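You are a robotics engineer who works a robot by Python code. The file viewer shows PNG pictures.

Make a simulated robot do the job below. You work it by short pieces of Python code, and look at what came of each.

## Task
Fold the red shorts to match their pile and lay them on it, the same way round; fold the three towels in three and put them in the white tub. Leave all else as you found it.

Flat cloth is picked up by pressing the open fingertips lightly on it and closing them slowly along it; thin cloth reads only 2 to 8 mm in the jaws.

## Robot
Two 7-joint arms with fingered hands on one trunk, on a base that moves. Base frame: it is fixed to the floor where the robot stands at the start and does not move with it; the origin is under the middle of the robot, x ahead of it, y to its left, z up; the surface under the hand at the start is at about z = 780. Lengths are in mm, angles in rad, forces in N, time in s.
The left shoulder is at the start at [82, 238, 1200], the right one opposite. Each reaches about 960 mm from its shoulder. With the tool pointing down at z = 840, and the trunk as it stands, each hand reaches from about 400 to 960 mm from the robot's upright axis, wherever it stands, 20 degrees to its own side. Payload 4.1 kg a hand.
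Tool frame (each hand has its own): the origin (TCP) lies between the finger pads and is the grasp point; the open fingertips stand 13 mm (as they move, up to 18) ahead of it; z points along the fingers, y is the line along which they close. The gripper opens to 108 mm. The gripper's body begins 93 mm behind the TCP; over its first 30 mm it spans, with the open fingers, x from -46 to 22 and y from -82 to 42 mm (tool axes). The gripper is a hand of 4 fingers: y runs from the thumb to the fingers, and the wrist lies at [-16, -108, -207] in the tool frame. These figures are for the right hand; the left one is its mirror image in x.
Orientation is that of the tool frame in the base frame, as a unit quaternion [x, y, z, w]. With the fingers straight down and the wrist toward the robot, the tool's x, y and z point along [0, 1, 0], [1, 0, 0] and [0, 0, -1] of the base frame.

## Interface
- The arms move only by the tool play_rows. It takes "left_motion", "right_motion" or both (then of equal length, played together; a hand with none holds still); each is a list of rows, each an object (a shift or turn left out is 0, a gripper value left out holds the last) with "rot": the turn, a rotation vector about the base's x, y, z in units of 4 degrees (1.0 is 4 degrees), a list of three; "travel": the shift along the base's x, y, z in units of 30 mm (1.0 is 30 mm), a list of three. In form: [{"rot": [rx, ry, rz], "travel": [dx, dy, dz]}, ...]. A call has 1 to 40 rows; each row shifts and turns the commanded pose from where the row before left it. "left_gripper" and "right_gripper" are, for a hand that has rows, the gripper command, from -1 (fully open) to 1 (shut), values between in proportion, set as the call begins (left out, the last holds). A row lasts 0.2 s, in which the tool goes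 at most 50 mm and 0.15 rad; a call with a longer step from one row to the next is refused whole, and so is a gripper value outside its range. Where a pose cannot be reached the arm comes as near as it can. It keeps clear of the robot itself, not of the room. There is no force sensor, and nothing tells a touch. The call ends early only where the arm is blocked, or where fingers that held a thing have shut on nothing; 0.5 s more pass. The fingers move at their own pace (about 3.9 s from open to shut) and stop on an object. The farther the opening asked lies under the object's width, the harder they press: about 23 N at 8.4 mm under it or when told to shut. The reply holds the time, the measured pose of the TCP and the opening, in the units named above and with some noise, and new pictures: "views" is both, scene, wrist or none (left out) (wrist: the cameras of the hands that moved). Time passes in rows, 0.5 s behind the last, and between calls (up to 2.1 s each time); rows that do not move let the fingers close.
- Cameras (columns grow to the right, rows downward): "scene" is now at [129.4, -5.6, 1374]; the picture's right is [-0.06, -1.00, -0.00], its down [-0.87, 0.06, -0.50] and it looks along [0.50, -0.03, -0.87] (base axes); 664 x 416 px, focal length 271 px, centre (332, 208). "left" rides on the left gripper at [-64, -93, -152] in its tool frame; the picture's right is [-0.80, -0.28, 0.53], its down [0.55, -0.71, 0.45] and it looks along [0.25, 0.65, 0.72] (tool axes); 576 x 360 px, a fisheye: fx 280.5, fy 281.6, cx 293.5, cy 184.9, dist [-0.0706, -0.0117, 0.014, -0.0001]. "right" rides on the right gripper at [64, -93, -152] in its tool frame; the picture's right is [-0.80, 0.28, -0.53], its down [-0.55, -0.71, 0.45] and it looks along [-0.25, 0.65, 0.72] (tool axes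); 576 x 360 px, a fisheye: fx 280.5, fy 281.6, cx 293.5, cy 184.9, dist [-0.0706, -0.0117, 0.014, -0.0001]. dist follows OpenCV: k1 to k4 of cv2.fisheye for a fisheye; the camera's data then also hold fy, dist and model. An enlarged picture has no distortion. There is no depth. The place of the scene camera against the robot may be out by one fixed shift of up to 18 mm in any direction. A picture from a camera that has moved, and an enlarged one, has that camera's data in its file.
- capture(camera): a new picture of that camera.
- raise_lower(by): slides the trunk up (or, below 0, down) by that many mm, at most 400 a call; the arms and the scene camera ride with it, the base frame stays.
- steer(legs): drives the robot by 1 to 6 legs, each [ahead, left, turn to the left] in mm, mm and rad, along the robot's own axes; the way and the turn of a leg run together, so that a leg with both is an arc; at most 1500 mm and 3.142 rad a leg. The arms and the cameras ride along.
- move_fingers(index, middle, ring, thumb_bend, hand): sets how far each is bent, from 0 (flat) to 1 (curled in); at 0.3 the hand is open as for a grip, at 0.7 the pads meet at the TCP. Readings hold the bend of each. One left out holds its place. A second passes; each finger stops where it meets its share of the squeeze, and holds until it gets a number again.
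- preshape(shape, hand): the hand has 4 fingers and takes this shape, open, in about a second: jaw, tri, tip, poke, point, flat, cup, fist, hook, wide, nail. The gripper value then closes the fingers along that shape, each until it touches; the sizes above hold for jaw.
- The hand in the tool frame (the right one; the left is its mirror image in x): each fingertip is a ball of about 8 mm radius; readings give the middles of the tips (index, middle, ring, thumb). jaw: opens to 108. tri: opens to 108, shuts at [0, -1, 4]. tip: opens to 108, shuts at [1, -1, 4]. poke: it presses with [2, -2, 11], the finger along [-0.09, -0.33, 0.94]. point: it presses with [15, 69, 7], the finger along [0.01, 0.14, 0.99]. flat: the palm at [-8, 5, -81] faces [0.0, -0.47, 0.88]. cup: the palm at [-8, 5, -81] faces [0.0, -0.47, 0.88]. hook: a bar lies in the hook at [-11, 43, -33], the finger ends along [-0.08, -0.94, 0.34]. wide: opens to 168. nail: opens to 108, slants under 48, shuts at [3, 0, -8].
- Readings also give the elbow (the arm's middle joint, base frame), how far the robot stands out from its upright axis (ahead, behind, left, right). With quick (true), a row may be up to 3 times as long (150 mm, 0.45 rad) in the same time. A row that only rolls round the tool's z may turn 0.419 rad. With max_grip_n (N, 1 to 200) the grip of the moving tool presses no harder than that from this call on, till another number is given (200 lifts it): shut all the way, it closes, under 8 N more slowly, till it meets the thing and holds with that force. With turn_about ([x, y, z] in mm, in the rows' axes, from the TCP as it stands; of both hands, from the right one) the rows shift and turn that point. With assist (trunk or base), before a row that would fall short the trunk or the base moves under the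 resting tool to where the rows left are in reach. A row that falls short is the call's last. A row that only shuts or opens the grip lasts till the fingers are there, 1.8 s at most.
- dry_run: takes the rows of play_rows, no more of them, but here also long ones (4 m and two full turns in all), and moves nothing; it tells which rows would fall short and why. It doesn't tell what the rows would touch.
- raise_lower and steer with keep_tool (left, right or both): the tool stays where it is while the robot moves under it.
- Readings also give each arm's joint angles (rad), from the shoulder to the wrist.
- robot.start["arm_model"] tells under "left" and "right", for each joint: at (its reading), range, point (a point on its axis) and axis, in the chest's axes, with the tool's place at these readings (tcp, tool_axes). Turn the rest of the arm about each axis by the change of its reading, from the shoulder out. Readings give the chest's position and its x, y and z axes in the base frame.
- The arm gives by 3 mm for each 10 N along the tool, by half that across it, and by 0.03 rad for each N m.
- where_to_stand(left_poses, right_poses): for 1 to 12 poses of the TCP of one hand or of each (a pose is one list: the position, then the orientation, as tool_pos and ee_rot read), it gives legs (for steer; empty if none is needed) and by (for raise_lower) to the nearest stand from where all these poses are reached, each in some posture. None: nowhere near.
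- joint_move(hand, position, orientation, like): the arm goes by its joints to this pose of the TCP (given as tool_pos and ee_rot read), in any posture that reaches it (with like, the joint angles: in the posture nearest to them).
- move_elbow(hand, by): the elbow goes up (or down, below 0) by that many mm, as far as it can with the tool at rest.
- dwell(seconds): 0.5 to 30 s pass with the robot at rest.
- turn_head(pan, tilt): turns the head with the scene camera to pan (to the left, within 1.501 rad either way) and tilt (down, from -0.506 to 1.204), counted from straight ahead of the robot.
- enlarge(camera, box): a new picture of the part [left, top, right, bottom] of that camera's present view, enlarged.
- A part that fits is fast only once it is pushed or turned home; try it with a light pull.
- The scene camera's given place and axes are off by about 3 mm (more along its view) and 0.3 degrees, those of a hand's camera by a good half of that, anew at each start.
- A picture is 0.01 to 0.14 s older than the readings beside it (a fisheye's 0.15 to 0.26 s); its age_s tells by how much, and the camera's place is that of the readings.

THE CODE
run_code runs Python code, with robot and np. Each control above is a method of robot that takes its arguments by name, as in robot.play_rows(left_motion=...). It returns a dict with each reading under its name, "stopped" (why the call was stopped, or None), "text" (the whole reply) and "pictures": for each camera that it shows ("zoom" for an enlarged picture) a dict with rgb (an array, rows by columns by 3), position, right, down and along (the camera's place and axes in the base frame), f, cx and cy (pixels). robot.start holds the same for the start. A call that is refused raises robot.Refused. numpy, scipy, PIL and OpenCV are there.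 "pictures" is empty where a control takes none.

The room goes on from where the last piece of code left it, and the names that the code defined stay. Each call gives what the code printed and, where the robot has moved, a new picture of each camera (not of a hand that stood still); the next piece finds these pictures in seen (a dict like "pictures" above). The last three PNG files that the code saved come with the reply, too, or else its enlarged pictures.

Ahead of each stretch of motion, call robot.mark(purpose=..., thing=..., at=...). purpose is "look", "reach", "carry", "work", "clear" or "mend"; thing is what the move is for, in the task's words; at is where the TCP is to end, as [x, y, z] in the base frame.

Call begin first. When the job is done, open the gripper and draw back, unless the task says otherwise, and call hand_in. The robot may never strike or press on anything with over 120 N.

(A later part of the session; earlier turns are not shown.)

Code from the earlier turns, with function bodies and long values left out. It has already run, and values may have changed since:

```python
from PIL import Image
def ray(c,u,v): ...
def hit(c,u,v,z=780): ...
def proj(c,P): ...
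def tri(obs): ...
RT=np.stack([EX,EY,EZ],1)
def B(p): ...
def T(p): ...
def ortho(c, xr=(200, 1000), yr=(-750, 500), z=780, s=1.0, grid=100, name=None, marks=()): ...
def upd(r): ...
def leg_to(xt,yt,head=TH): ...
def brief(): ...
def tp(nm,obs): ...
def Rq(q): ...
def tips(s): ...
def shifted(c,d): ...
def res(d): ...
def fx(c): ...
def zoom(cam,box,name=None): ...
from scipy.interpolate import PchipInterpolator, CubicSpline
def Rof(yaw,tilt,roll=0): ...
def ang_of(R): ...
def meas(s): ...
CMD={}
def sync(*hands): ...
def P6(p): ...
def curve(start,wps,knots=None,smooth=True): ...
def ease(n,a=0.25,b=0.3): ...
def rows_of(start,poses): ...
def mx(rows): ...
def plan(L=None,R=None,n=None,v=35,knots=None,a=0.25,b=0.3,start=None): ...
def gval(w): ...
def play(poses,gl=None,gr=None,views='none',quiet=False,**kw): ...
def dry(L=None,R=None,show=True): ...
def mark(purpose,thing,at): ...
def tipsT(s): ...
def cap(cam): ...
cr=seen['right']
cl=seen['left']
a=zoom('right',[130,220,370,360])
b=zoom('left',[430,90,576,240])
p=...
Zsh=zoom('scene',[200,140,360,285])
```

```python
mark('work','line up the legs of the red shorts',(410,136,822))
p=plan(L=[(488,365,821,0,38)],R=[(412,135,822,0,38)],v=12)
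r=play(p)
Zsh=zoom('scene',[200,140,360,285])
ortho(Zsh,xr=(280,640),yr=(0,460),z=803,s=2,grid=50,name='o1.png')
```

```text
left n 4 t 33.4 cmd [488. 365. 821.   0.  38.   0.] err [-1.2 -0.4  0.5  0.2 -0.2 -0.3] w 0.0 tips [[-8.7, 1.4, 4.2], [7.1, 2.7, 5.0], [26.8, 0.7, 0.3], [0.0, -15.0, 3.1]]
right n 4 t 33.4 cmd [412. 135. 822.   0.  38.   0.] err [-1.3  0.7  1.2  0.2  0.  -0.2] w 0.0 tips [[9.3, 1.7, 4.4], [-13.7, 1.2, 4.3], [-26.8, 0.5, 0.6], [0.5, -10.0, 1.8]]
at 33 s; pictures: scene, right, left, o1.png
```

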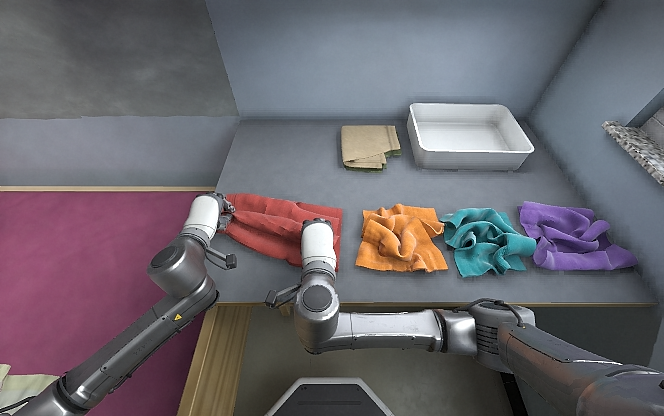

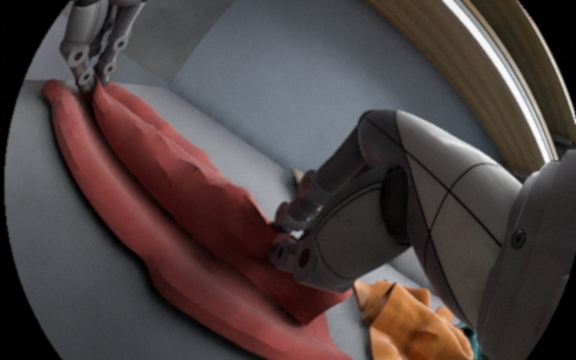

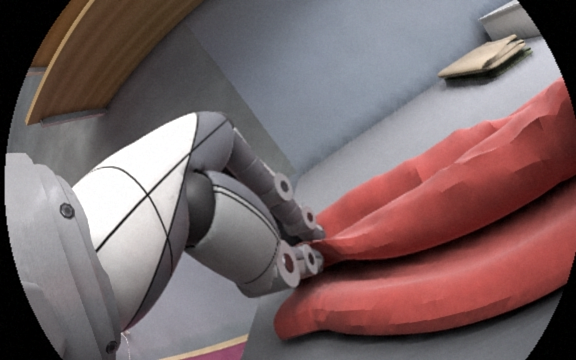

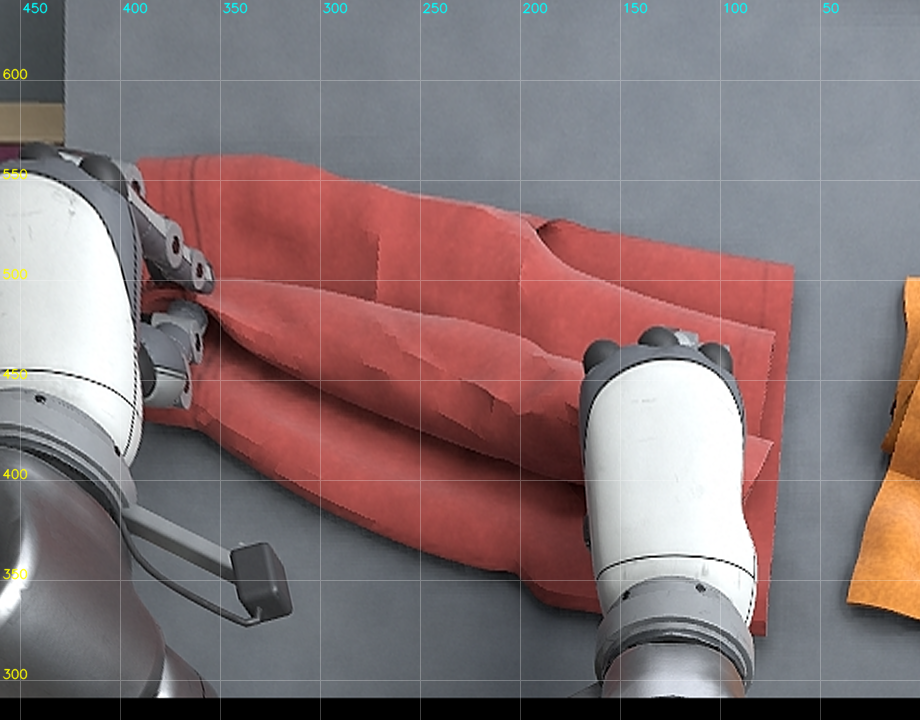

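```python
mark('mend','the top leg of the red shorts',(400,135,826))
p=plan(L=[(510,363,858,0,31),(558,358,882,0,22)],R=[(465,130,915,0,31),(572,118,952,0,22)],v=30,knots=[0,0.48,1])
r=play(p)
cr=cap('right')
a=zoom('right',[130,220,370,360],'z1.png')
for P in [(510,64,793),(547,186,793)]:
    print(P,proj(a,B(P)).round())
```

```text
left n 11 t 36.1 cmd [558. 358. 882.   0.  22.   0.] err [-1.3 -0.3  0.8 -0.1  0.1  0.1] w 0.0 tips [[-9.4, -0.3, 4.0], [7.1, 2.7, 5.0], [26.8, 0.7, 0.3], [0.0, -15.0, 3.1]]
right n 11 t 36.1 cmd [572. 118. 952.   0.  22.   0.] err [-0.8  1.2  0.9  0.2 -0.3 -0.1] w 0.0 tips [[9.3, 1.7, 4.4], [-13.7, 1.2, 4.3], [-26.8, 0.5, 0.6], [0.5, -10.6, 2.6]]
(510, 64, 793) [282. 492.]
(547, 186, 793) [ 75. 302.]
at 36 s; pictures: scene, right, left, z1.png
```

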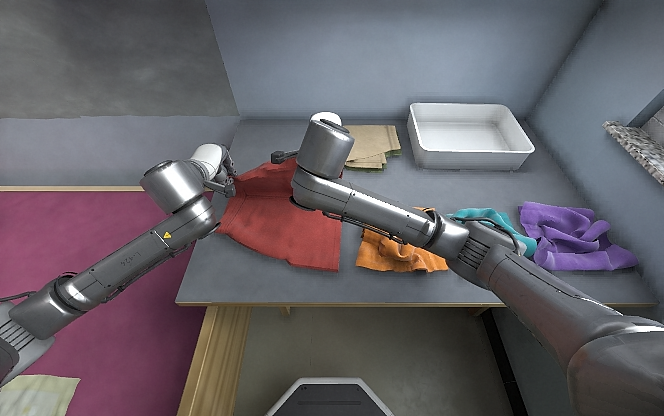

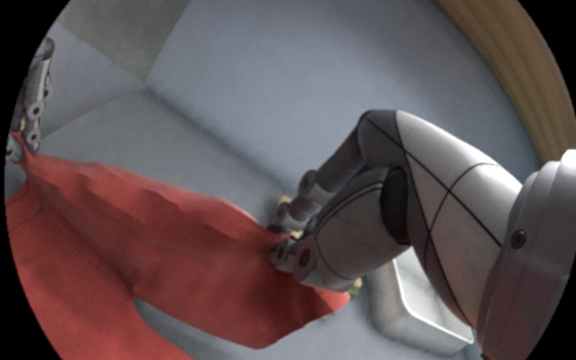

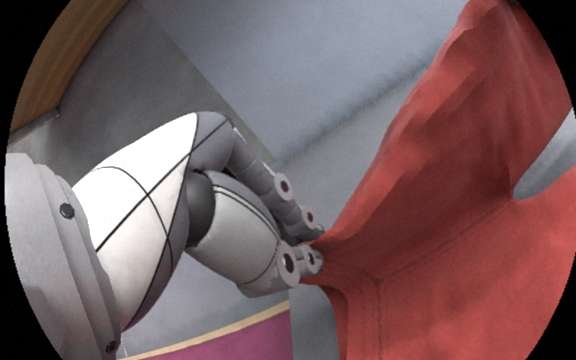

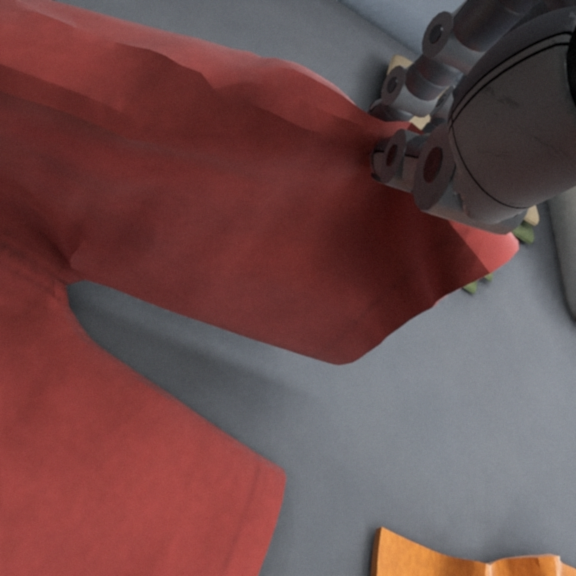

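```python
for z in (800,810,820,830,840): print(z,T(hit(a,345,364,z)).round())
print('lower leg corner',T(hit(a,286,473,793)).round(),'crotch',T(hit(a,68,287,795)).round())
b=zoom('left',[430,20,576,240],'z2.png')
```

```text
800 [567.  47. 800.]
810 [561.  52. 810.]
820 [556.  58. 820.]
830 [551.  63. 830.]
840 [545.  68. 840.]
lower leg corner [517.  64. 793.] crotch [550. 192. 795.]
at 37 s; pictures: z2.png
```

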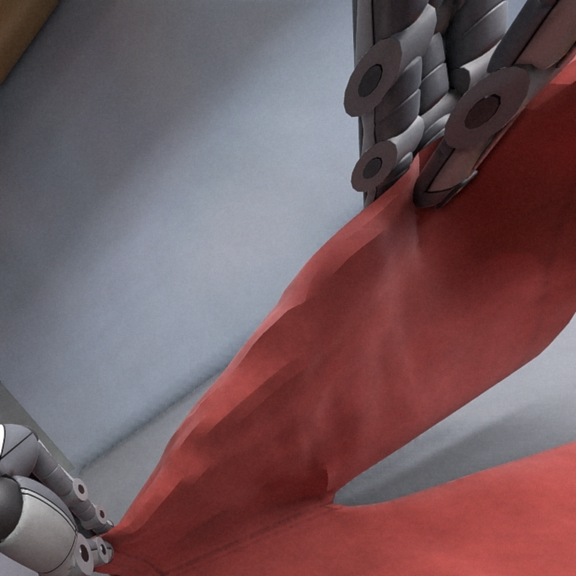

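```python
mark('work','fold the red shorts leg on leg',(420,133,826))
p=plan(L=[(545,360,866,0,26),(530,361,852,0,30),(490,365,823,0,38)],R=[(548,122,915,0,26),(515,125,885,0,30),(420,133,827,0,38)],v=20,knots=[0,0.25,0.48,1],a=0.1,b=0.25)
r=play(p)
Zsh=zoom('scene',[200,140,360,285])
ortho(Zsh,xr=(280,640),yr=(0,460),z=803,s=2,grid=50,name='o1.png')
```

```text
left n 13 t 40.0 cmd [490. 365. 823.   0.  38.   0.] err [-1.1  0.4  1.  -0.2 -0.4  0.4] w 0.0 tips [[-9.2, 1.1, 4.1], [7.1, 2.7, 5.0], [26.8, 0.7, 0.3], [0.0, -15.0, 3.1]]
right n 13 t 40.0 cmd [420. 133. 827.   0.  38.   0.] err [-0.9  0.4  0.8  0.1 -0.2 -0.1] w 0.0 tips [[9.3, 1.7, 4.4], [-13.7, 1.2, 4.3], [-26.8, 0.5, 0.6], [1.0, -10.4, 2.3]]
at 40 s; pictures: scene, right, left, o1.png
```

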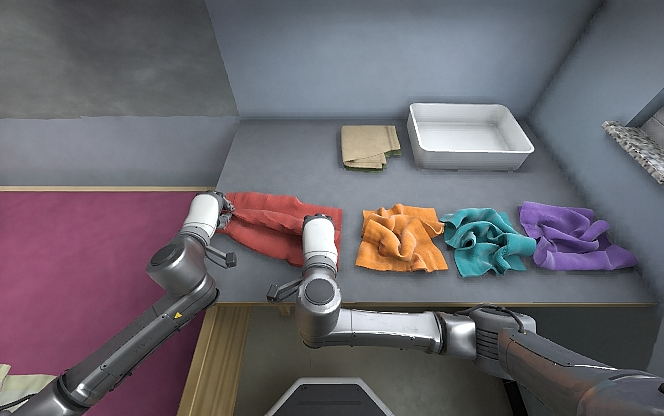

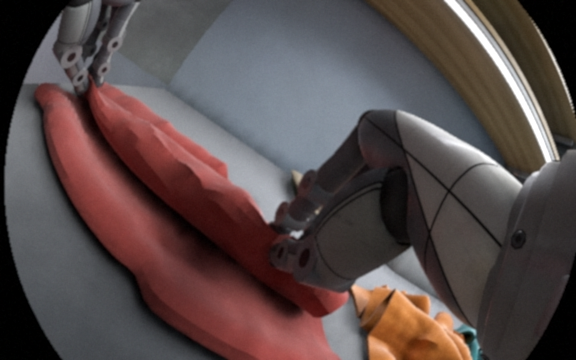

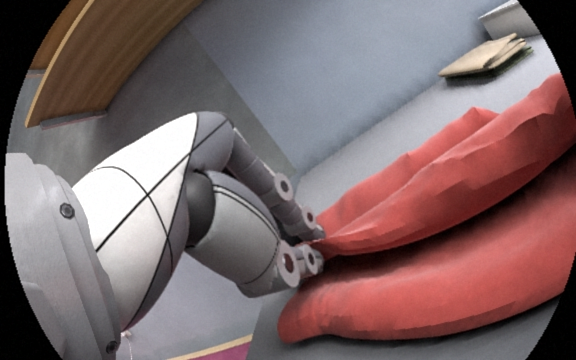

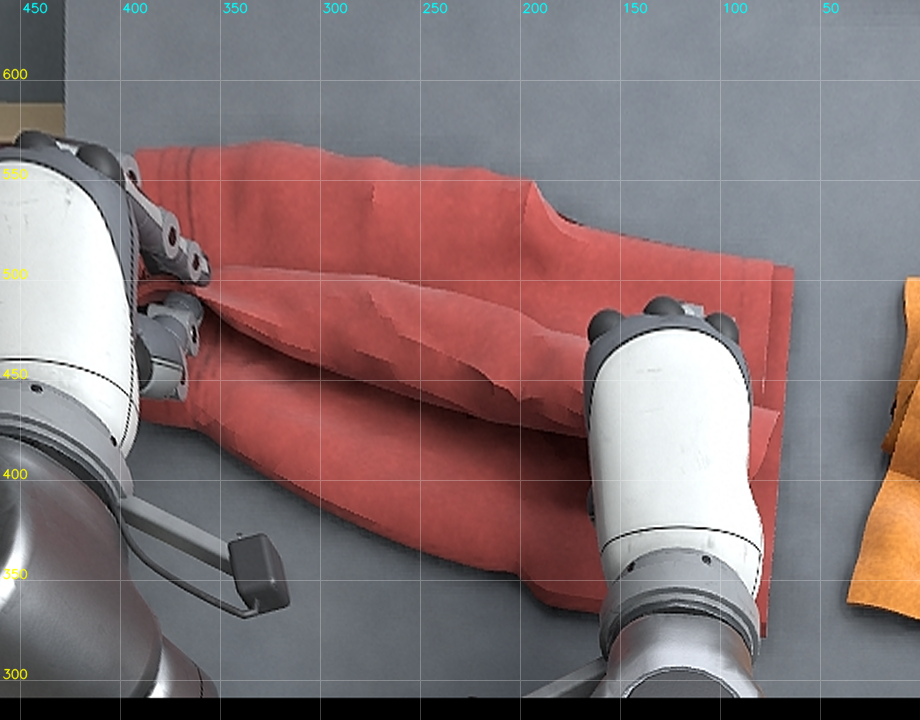

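```python
mark('clear','the red shorts',(310,135,880))
p1=plan(L=[(478,365,829,0,34)],R=[(406,133,832,0,34)],n=6,a=0.3,b=0)
st={s:p1[s][-1] for s in p1}
p2=plan(L=[(425,368,832,0,18),(395,385,850,0,12),(385,440,900,0,5)],R=[(335,137,830,0,18),(305,137,850,0,12),(320,100,900,20,5)],v=24,knots=[0,0.42,0.62,1],a=0.05,start=st)
r=play({s:np.vstack([p1[s],p2[s]]) for s in p1},gl=34,gr=34)
Zsh=zoom('scene',[200,140,360,285])
ortho(Zsh,xr=(280,640),yr=(0,460),z=803,s=2,grid=50,name='o1.png')
```

```text
left n 17 t 44.2 cmd [385. 440. 900.   0.   5.   0.] err [-1.2  0.6  0.9  0.   0.  -0.1] w 32.4 tips [[-9.0, 23.8, 4.8], [10.9, 23.7, 3.7], [27.5, 24.6, -0.3], [2.1, -25.3, 2.8]]
right n 17 t 44.2 cmd [320. 100. 900.  20.   5.   0.] err [-1.   0.2  1.4  0.2 -0.1  0. ] w 32.8 tips [[8.6, 24.8, 4.4], [-9.7, 24.6, 4.3], [-26.6, 24.8, 1.5], [-1.5, -25.1, 2.5]]
at 44 s; pictures: scene, right, left, o1.png
```

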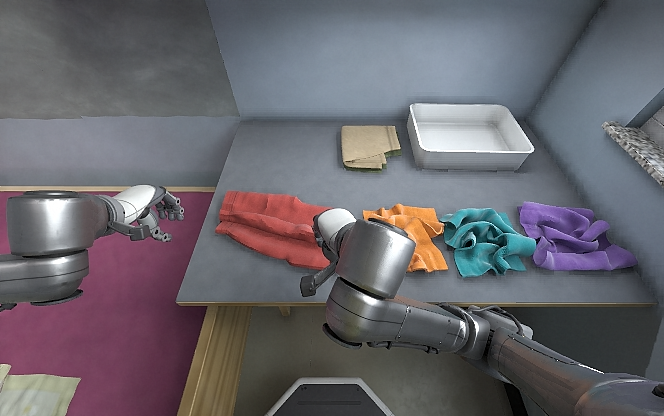

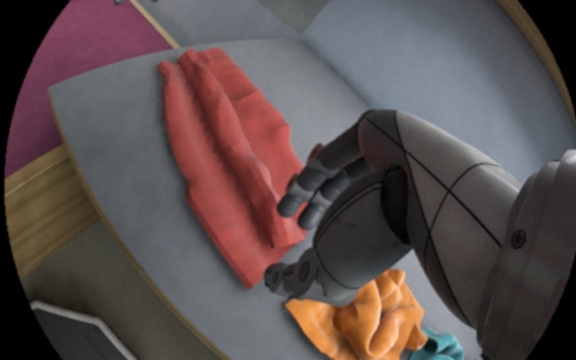

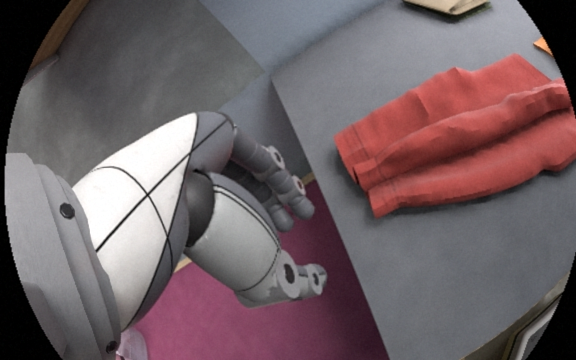

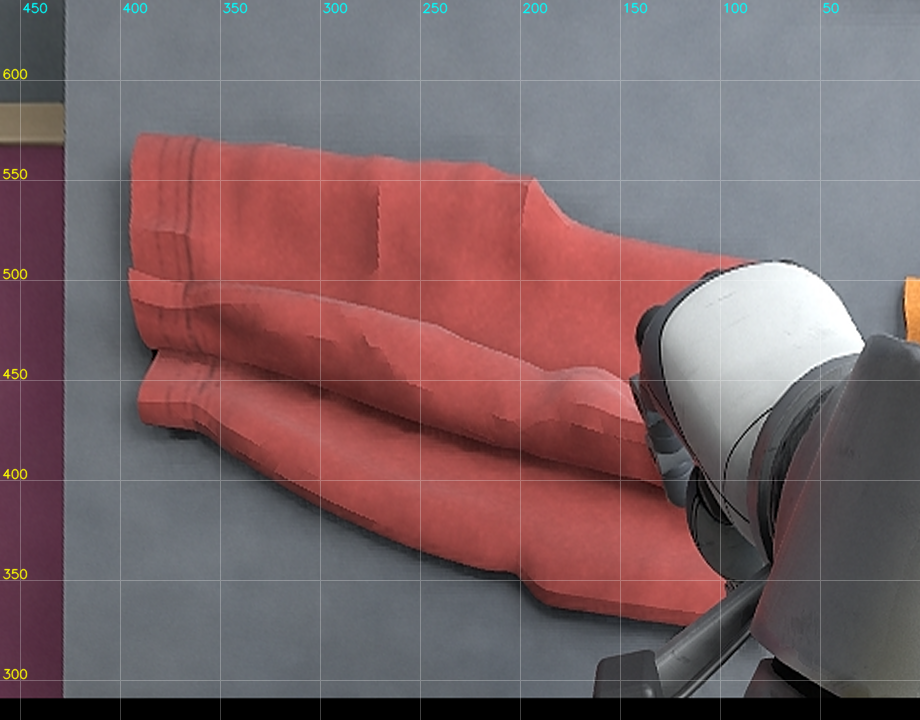

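```python
ZA=zoom('scene',[205,175,345,285],'z1.png')
ZB=zoom('left',[325,70,475,220],'z2.png')
ZC=zoom('right',[150,130,330,300],'z3.png')
```

```text
at 44 s; pictures: z1.png, z2.png, z3.png
```

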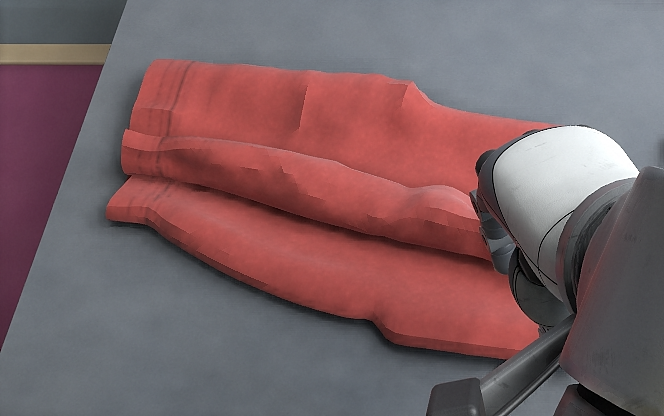

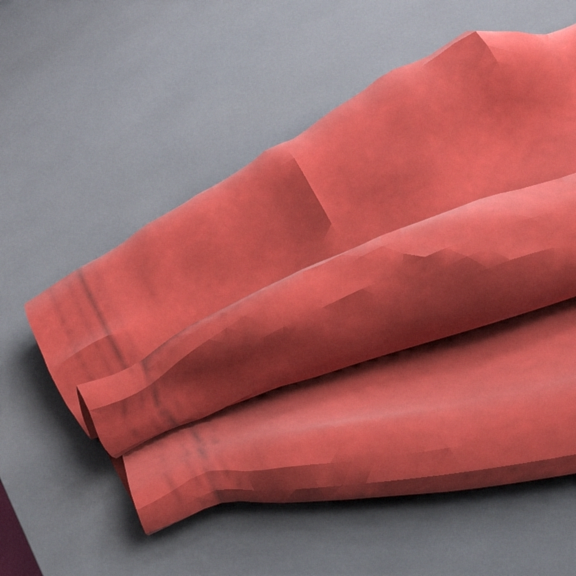

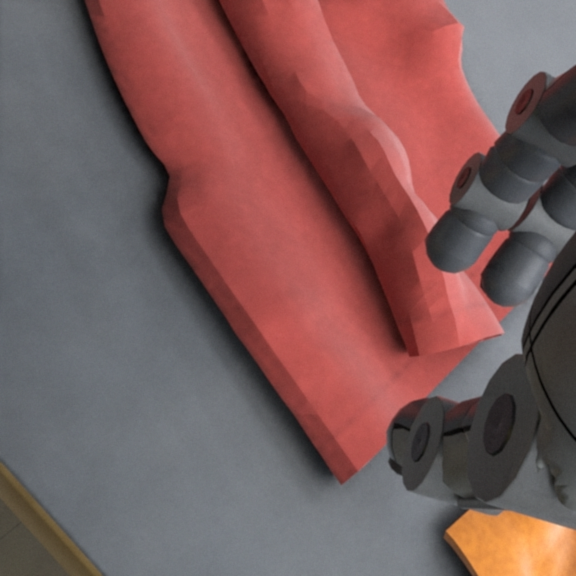

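```python
tp('crease near end',[(ZA,299,130),(ZB,332,228)])
tp('crease far end',[(ZA,307,84),(ZB,293,153)])
tp('tail waist tip',[(ZA,126,130),(ZB,77,388)])
tp('U waist',[(ZA,122,170),(ZB,113,456)])
tp('base waist corner',[(ZA,108,219),(ZB,148,534)])
tp('far waist',[(ZA,154,60),(ZB,25,306)])
tp('crotch',[(ZA,412,82),(ZB,476,31),(ZC,462,25)])
tp('notch',[(ZA,372,321),(ZC,168,176)])
for z in (800,810,820,830): print(z,T(hit(ZC,503,333,z)).round(),T(hit(ZC,413,354,z)).round())
print(T(hit(ZC,342,483,785)).round())
```

```text
crease near end [508.8 272.5 796.4] [1.2 1.2]
crease far end [535.8 266.8 816.7] [0.9 0.9]
tail waist tip [495.2 388.8 814.7] [0.7 0.7]
U waist [472.9 392.3 795.1] [2. 2.]
base waist corner [439.3 397.  785. ] [1.2 1.2]
far waist [569.8 389.6 804.7] [0.9 0.9]
crotch [535.6 192.5 817.4] [2.8 3.1 2.3]
notch [355.8 204.4 795.7] [1.4 1.4]
800 [425.  68. 800.] [381.  91. 800.]
810 [416.  70. 810.] [373.  93. 810.]
820 [406.  73. 820.] [366.  94. 820.]
830 [397.  75. 830.] [358.  95. 830.]
[331.  77. 785.]
at 44 s; pictures: none, as the robot has not moved
```

```python
def RofT(yaw,tilt,roll=0): return RT.T@Rof(yaw,tilt,roll)
def tcp_for(P,off,yaw,tilt,roll=0):
    return np.r_[np.array(P,float)-RofT(yaw,tilt,roll)@np.array(off,float),yaw,tilt,roll]
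fL=lambda x,y,z: tcp_for((x,y,z),(0,48,4),-10,-10)
fR=lambda x,y,z: tcp_for((x,y,z),(0,48,4),-10,-10)
La=[fL(515,345,870),fL(521,335,811)]; Ra=[fR(455,128,875),fR(466,126,809)]
Lb=[fL(470,345,809),fL(440,351,811),fL(415,356,835)]; Rb=[fR(405,137,808),fR(365,144,811),fR(338,149,835)]
dry(L=La+Lb,R=Ra+Rb)
mark('mend','smooth the curled seam of the red shorts',Rb[-1])
r=play(plan(L=La,R=Ra,v=32,knots=[0,0.65,1],b=0.45),gl=80,gr=80)
```

```text
every row is in reach
left fingertips at the last pose, as now bent (base frame): [[517.0, 88.0, 839.0], [530.0, 102.0, 840.0], [542.0, 113.0, 844.0], [489.0, 128.0, 849.0]]
right fingertips at the last pose, as now bent (base frame): [[353.0, -34.0, 840.0], [341.0, -47.0, 840.0], [330.0, -60.0, 843.0], [310.0, -8.0, 850.0]]
left n 12 t 47.2 cmd [475.1 343.1 823.3 -10.  -10.    0. ] err [-1.4 -0.1  1.1 -0.2  0.  -0.1] w 76.8 tips [[-8.7, 48.1, 3.6], [8.9, 47.2, 3.8], [28.6, 47.0, 0.5], [4.5, -47.8, 2.3]]
right n 12 t 47.2 cmd [420.1 134.1 821.3 -10.  -10.    0. ] err [-1.4 -0.2  0.7 -0.1  0.  -0.1] w 80.4 tips [[9.1, 47.6, 4.1], [-9.9, 48.4, 4.0], [-27.1, 48.0, 0.4], [-4.7, -48.5, 3.0]]
at 47 s; pictures: scene, right, left
```

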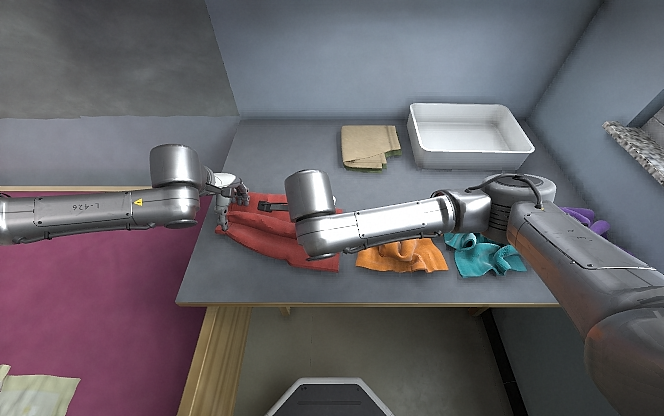

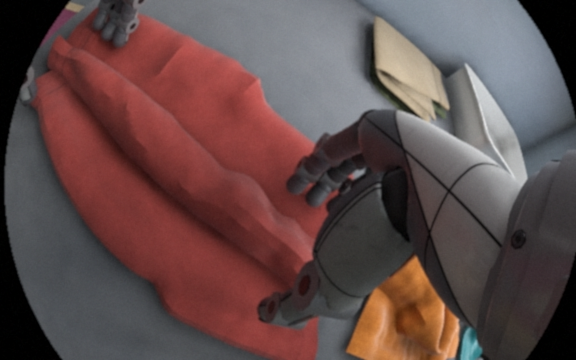

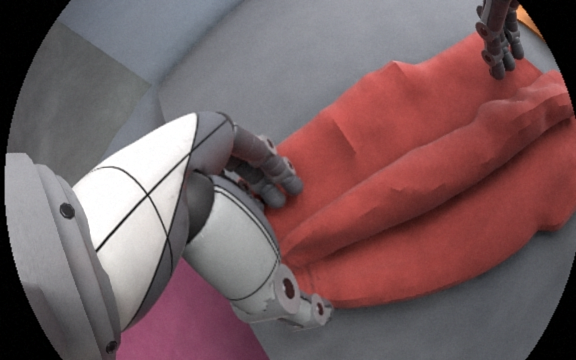

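```python
r=play(plan(L=Lb[:2],R=Rb[:2],v=14,knots=[0,0.6,1],a=0.15,b=0.15))
Zsh=zoom('scene',[200,140,360,285],'z1.png')
```

```text
left n 9 t 49.4 cmd [394.1 359.1 823.3 -10.  -10.    0. ] err [-1.2 -0.6  1.2 -0.2 -0.   0. ] w 77.2 tips [[-8.7, 48.1, 3.6], [9.3, 48.3, 4.2], [28.6, 47.0, 0.5], [4.5, -47.8, 2.3]]
right n 9 t 49.4 cmd [319.1 152.1 823.3 -10.  -10.    0. ] err [-0.9  0.3  1.6 -0.1  0.1 -0. ] w 80.8 tips [[9.1, 47.6, 4.1], [-9.9, 48.4, 4.0], [-27.1, 48.0, 0.4], [-4.7, -48.5, 3.0]]
at 50 s; pictures: scene, right, left, z1.png
```

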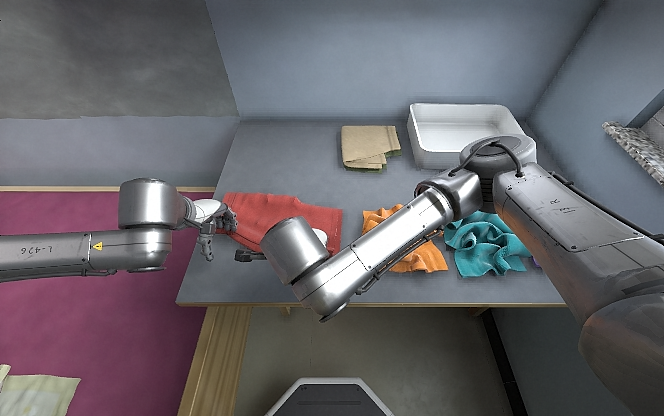

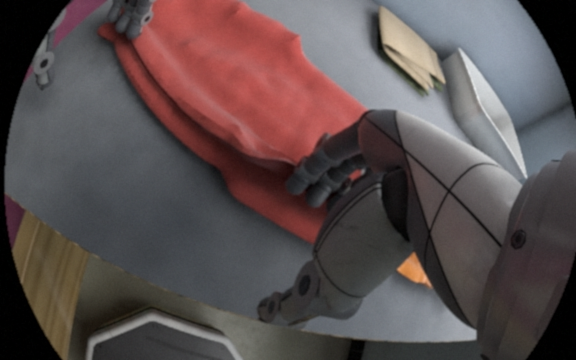

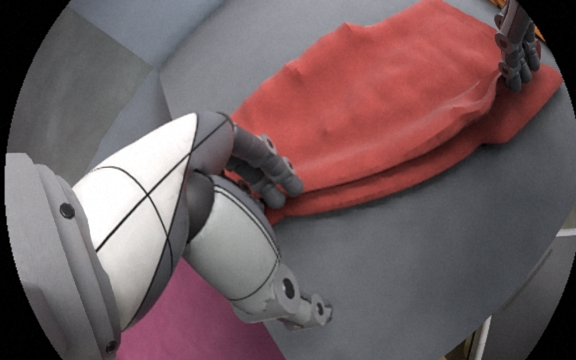

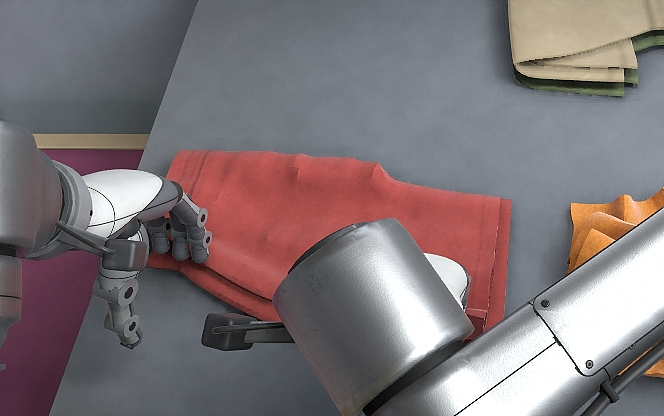

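```python
p=plan(L=[fL(422,354,813),fL(405,360,835),(350,410,885,-10,-3)],R=[fR(328,150,810),fR(305,154,828),(300,140,890,10,-3)],v=22,knots=[0,0.35,0.58,1],a=0.1,b=0.3)
r=play(p); brief()
Zsh=zoom('scene',[200,140,360,285],'z1.png')
```

```text
left n 9 t 52.0 cmd [350. 410. 885. -10.  -3.   0.] err [-1.7 -0.1  0.5 -0.  -0.2  0. ] w 77.2 tips [[-8.7, 48.1, 3.6], [9.3, 48.3, 4.2], [28.6, 47.0, 0.5], [4.5, -47.8, 2.3]]
right n 9 t 52.0 cmd [300. 140. 890.  10.  -3.   0.] err [-1.1  0.5  1.3  0.2 -0.  -0.2] w 80.8 tips [[9.1, 47.6, 4.1], [-9.9, 48.4, 4.0], [-27.1, 48.0, 0.4], [-4.7, -48.5, 3.0]]
t 52.0 stopped None base(T) [-88. 102.] head -0.002 chest z 1195.9
left T [348.3 409.9 885.5] w 77.2 elbow [ 133.  686. 1300.] q [1.559, 1.574, -2.379, 2.517, 0.091, -0.789, 1.784]
right T [298.9 140.5 891.3] w 80.8 elbow [ 381. -176. 1177.] q [1.459, 0.464, -1.796, 2.503, 0.623, -1.682, 2.251]
at 52 s; pictures: scene, right, left, z1.png
```

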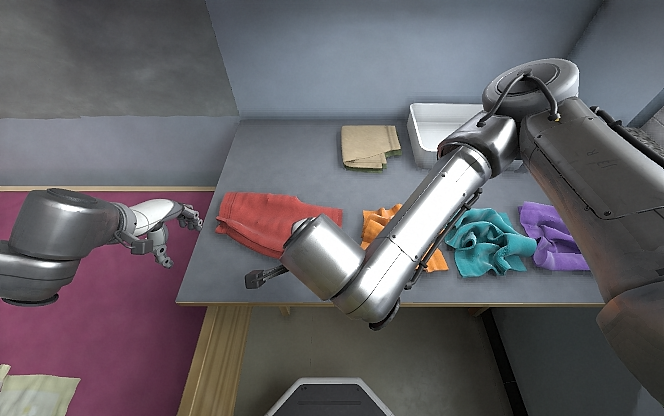

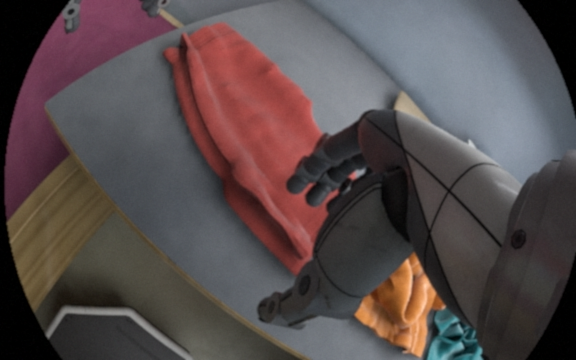

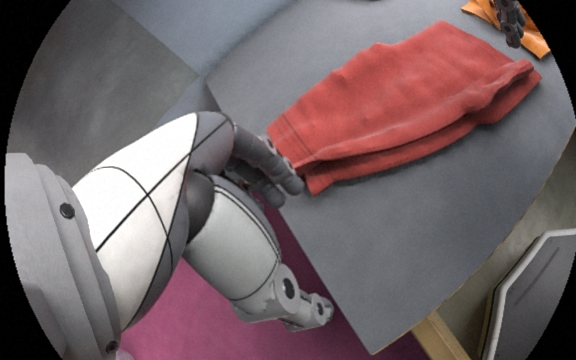

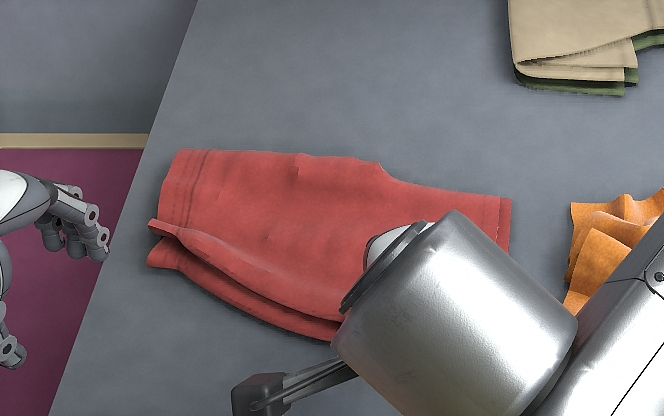

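```python
ZB=zoom('left',[400,10,560,170],'z2.png')
ZC=zoom('right',[190,130,340,290],'z3.png')
ZD=zoom('left',[255,90,385,220],'z1.png')
```

```text
at 52 s; pictures: z2.png, z3.png, z1.png
```

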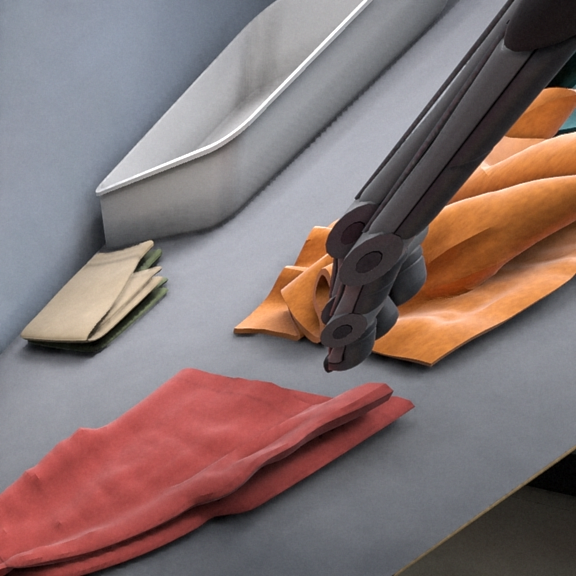

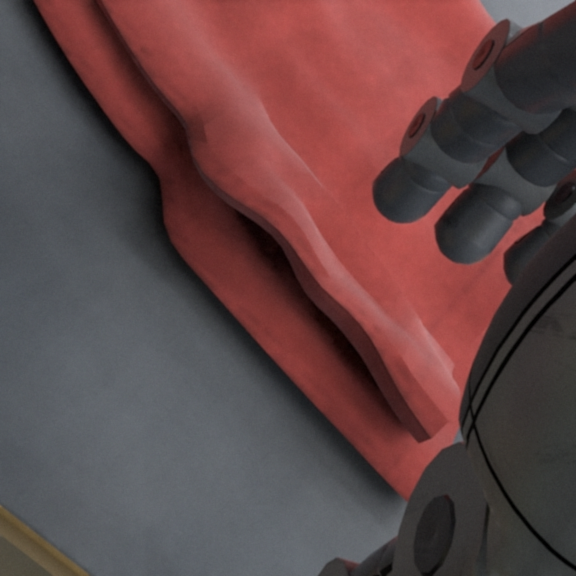

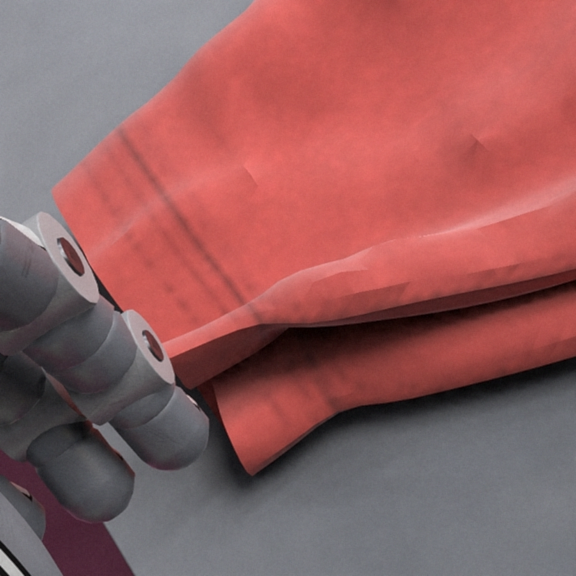

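```python
Y2=84
dry(R=[(420,260,900,45,0),(505,376,850,Y2,0),(505,376,792,Y2,0),(488,215,930,Y2,15),(470,62,830,Y2,30),(465,0,850,Y2,15)],
    L=[(390,490,910,-30,0)]+[(400,530,920,-45,0)]*5)
ortho(Zsh,xr=(380,640),yr=(250,460),z=803,s=3,grid=20,name='o1.png')
```

```text
every row is in reach
left fingertips at the last pose, as now bent (base frame): [[622.0, 185.0, 916.0], [640.0, 188.0, 916.0], [658.0, 193.0, 920.0], [615.0, 281.0, 918.0]]
right fingertips at the last pose, as now bent (base frame): [[414.0, -206.0, 860.0], [429.0, -218.0, 860.0], [443.0, -230.0, 864.0], [367.0, -287.0, 836.0]]
at 52 s; pictures: scene, o1.png
```

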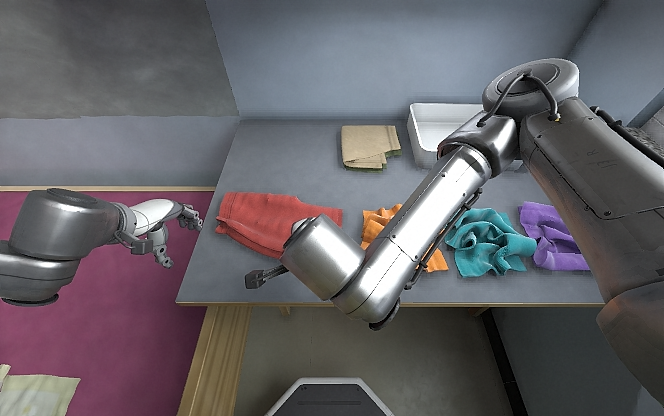

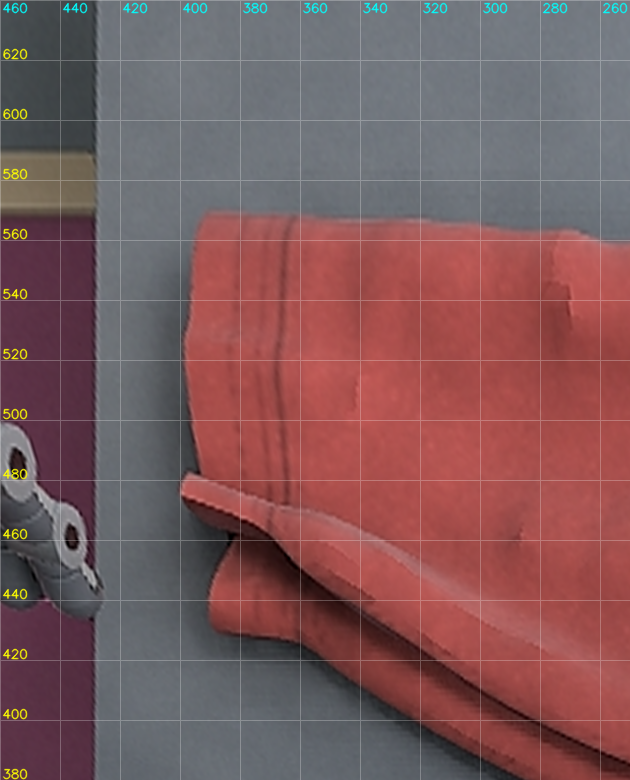

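```python
mark('reach','the waistband of the red shorts',(513,374,792))
p=plan(R=[(410,245,895,45,0),(505,362,865,80,0),(513,374,835,Y2,0)],L=[(375,475,905,-28,-1),(398,525,918,-43,0),(400,530,920,-45,0)],v=38,knots=[0,0.45,0.86,1])
r=play(p,gl=50,gr=42); brief()
cr=cap('right')
ortho(cr,xr=(400,620),yr=(260,460),z=800,s=3,grid=20,marks=tipsT('right'),name='o1.png')
```

```text
left n 17 t 56.1 cmd [400. 530. 920. -45.   0.   0.] err [-0.9  0.6  0.8  0.2  0.1 -0. ] w 51.2 tips [[-9.2, 33.5, 3.6], [9.7, 32.4, 4.3], [27.0, 33.4, -0.4], [2.7, -32.9, 3.1]]
right n 17 t 56.1 cmd [513. 374. 835.  84.   0.   0.] err [-0.1  0.9  1.   0.1 -0.2  0.3] w 40.8 tips [[8.7, 28.4, 4.8], [-10.6, 28.5, 3.9], [-26.4, 28.9, -0.3], [-1.6, -28.7, 2.7]]
t 56.1 stopped None base(T) [-88. 102.] head -0.002 chest z 1195.5
left T [399.1 530.6 920.8] w 51.2 elbow [  56.  700. 1322.] q [1.709, 1.799, -2.173, 2.208, 1.773, -0.365, -0.326]
right T [512.9 374.9 836. ] w 40.8 elbow [ 365.  -12. 1187.] q [1.6, 0.059, -1.726, 1.168, 1.824, -0.497, -0.161]
at 56 s; pictures: scene, right, left, o1.png
```

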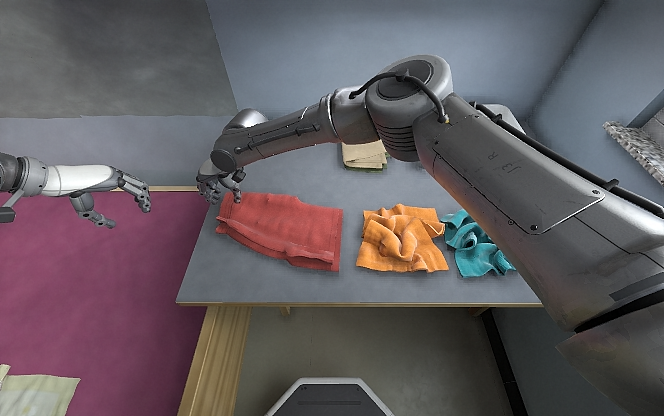

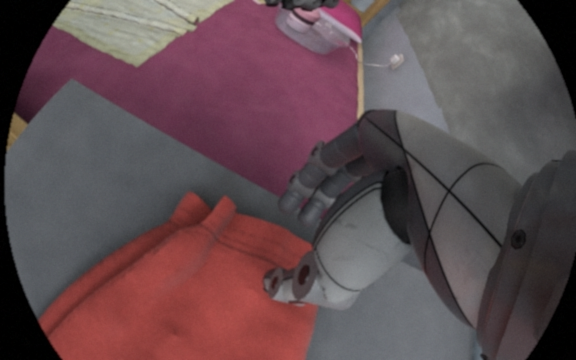

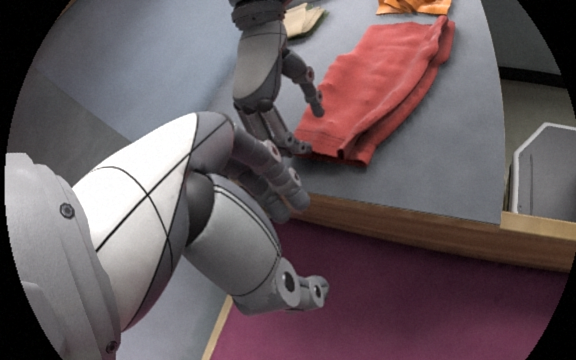

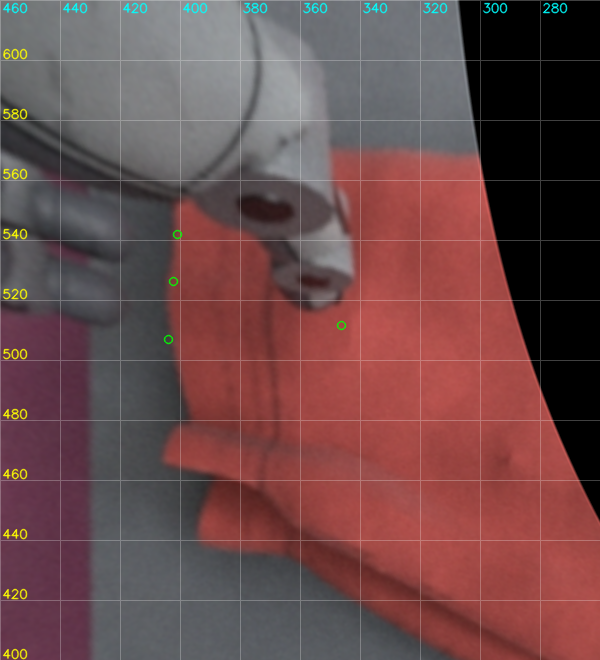

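```python
ZB=zoom('left',[280,105,390,185],'z2.png')
ZA=zoom('scene',[205,175,350,285],'z1.png')
for P in [(515,400,782),(515,390,782),(515,380,782),(515,400,800),(515,400,810)]: print(P,proj(ZB,B(P)).round())
ortho(ZA,xr=(280,640),yr=(0,460),z=800,s=2,grid=50,name='o1.png')
```

```text
(515, 400, 782) [192. 398.]
(515, 390, 782) [204. 369.]
(515, 380, 782) [215. 340.]
(515, 400, 800) [162. 366.]
(515, 400, 810) [145. 348.]
at 56 s; pictures: z2.png, z1.png, o1.png
```

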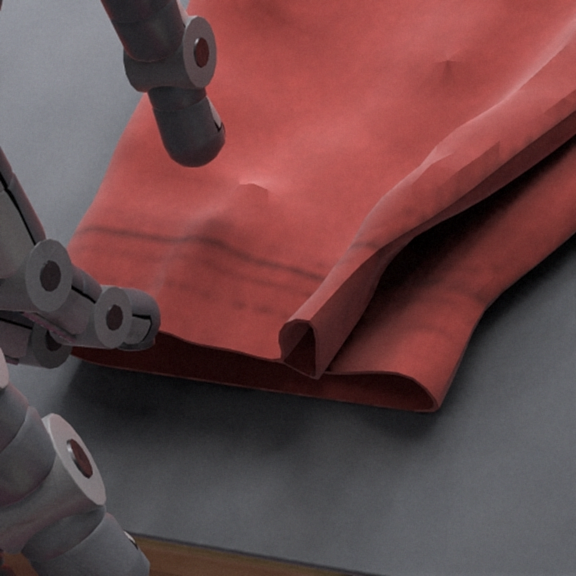

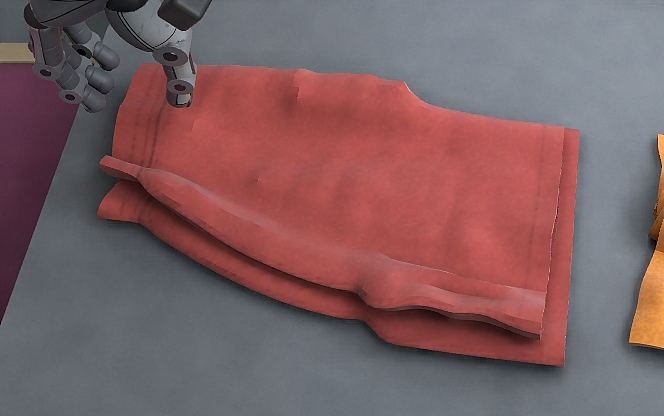

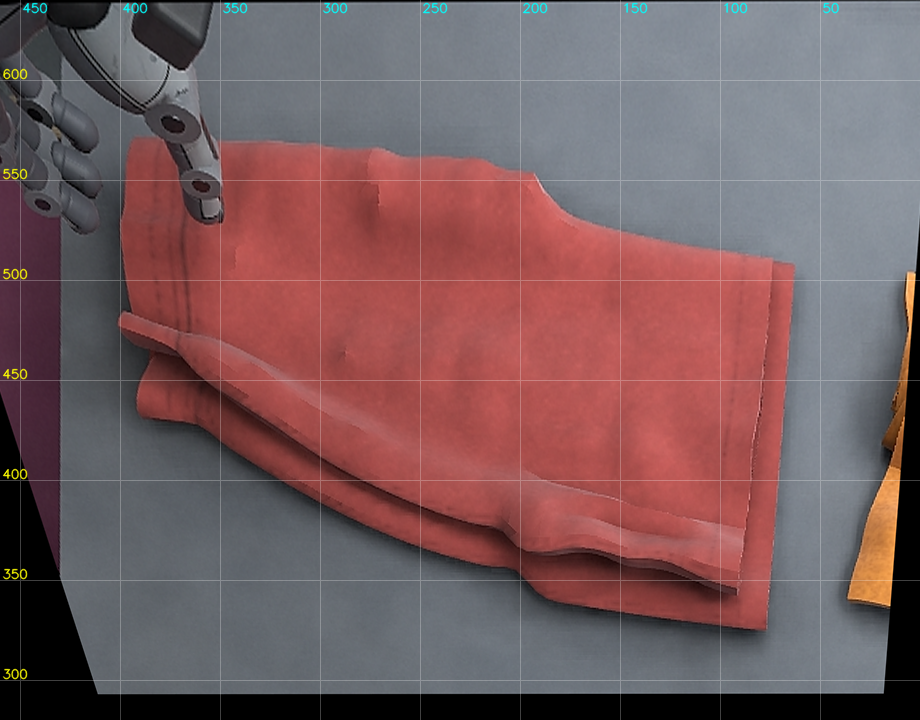

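```python
r=play(plan(R=[(513,373,792)],n=5,a=0.1,b=0.7))
mark('work','fold the red shorts across',(470,62,830))
r=play(plan(R=[(513,373,792.5)],n=9),gr=0)
r=play(plan(R=[(511,352,835,Y2,3),(505,305,872,Y2,8)],v=18,knots=[0,0.45,1],b=0.2))
ZB=zoom('left',[250,50,410,185],'z2.png')
ZA=zoom('scene',[205,155,350,285],'z1.png')
```

```text
right n 15 t 59.6 cmd [513. 373. 792.   0.   0.   0.] err [-0.1  0.6  4.8  0.1  0.4 -0.1] w 44.4 tips [[8.7, 28.4, 4.8], [-8.4, 28.3, 3.9], [-26.4, 28.9, -0.3], [-1.7, -28.3, 1.8]]
right n 9 t 61.9 cmd [513.  373.  792.5   0.    0.    0. ] err [ 1.   0.5  3.9 -0.3  0.4 -0.2] w 9.2 tips [[8.9, 11.2, 4.1], [-10.1, 12.0, 4.8], [-26.7, 7.2, 0.9], [1.7, -1.4, -1.1]]
right n 36 t 70.5 cmd [505. 305. 872.  84.   8.   0.] err [-0.7  0.9  1.9 -0.1 -0.2  0. ] w 4.0 tips [[10.9, 10.3, 4.1], [-9.7, 9.9, 3.7], [-27.1, 3.6, 0.2], [1.1, -2.2, -0.5]]
at 70 s; pictures: scene, right, z2.png, z1.png
```

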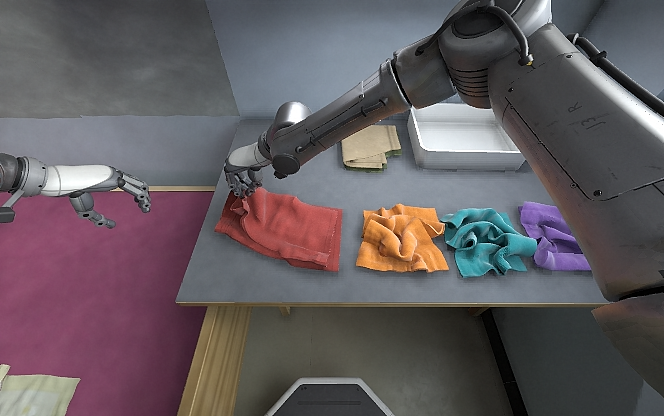

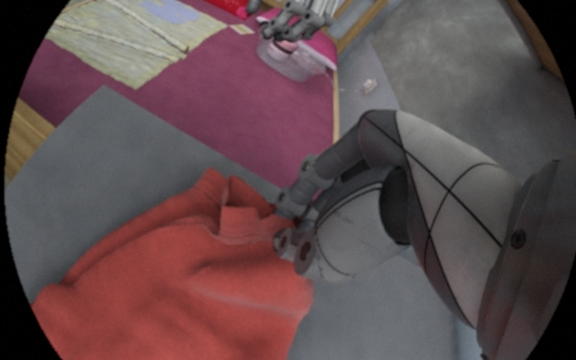

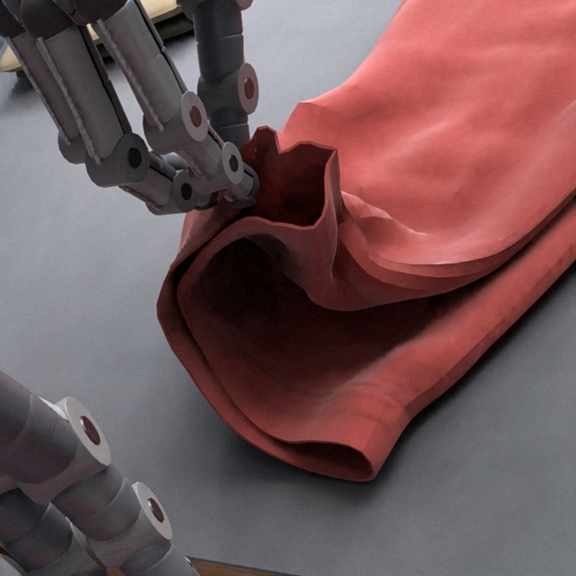

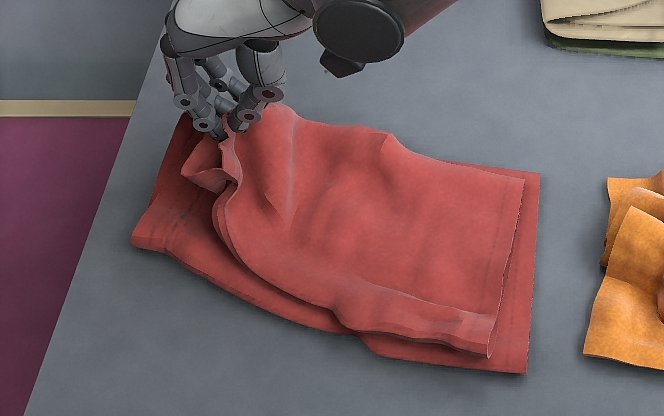

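```python
def fill(start,wps):
    out=[]; prev=np.array(start,float)
    for w in wps:
        w=list(w); q=prev.copy(); q[:len(w)]=w; out.append(q); prev=q
    return out
def curve(start,wps,knots=None):
    W=np.array([start]+fill(start,wps))
    if knots is None:
        d=np.linalg.norm(np.diff(W[:,:3],axis=0),axis=1)+2.0*np.linalg.norm(np.diff(W[:,3:],axis=0),axis=1)+1e-3
        knots=np.r_[0,np.cumsum(d)]
    knots=np.array(knots,float); knots=knots/knots[-1]
    return PchipInterpolator(knots,W,axis=0)
def dry(L=None,R=None,show=True):
    args={}
    for s,w in(('left',L),('right',R)):
        if w is not None: args[s+'_motion']=rows_of(CMD[s],fill(CMD[s],w))
    r=robot.dry_run(**args)
    if show: print('\n'.join(l for l in r['text'].split('\n') if 'fingertips at' not in l))
    return r
mark('mend','lay the waist of the red shorts back',(513,374,805))
r=play(plan(R=[(510,345,845,50,4),(513,374,806,5,0)],v=20))
r=play(plan(R=[(513,374,812,5,0),(513,374,850,30,0),(513,374,860,60,0)],n=14,knots=[0,0.35,0.7,1],a=0.4),gr=44)
ZB=zoom('left',[260,80,410,195],'z2.png')
ZA=zoom('scene',[205,165,350,285],'z1.png')
```

```text
right n 14 t 74.8 cmd [513. 374. 806.   5.  -0.   0.] err [-0.4  0.4  1.8 -0.1 -0.2  0.1] w 3.6 tips [[9.5, 9.7, 4.3], [-9.8, 9.3, 3.3], [-26.3, 3.3, -0.4], [1.1, -2.2, -0.5]]
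right n 17 t 79.3 cmd [513. 374. 860.  60.   0.   0.] err [-0.3  1.3  1.3  0.   0.3  0. ] w 44.0 tips [[8.0, 30.5, 3.6], [-9.8, 28.9, 3.7], [-27.1, 29.9, 1.5], [-2.8, -29.8, 3.4]]
at 79 s; pictures: scene, right, z2.png, z1.png
```

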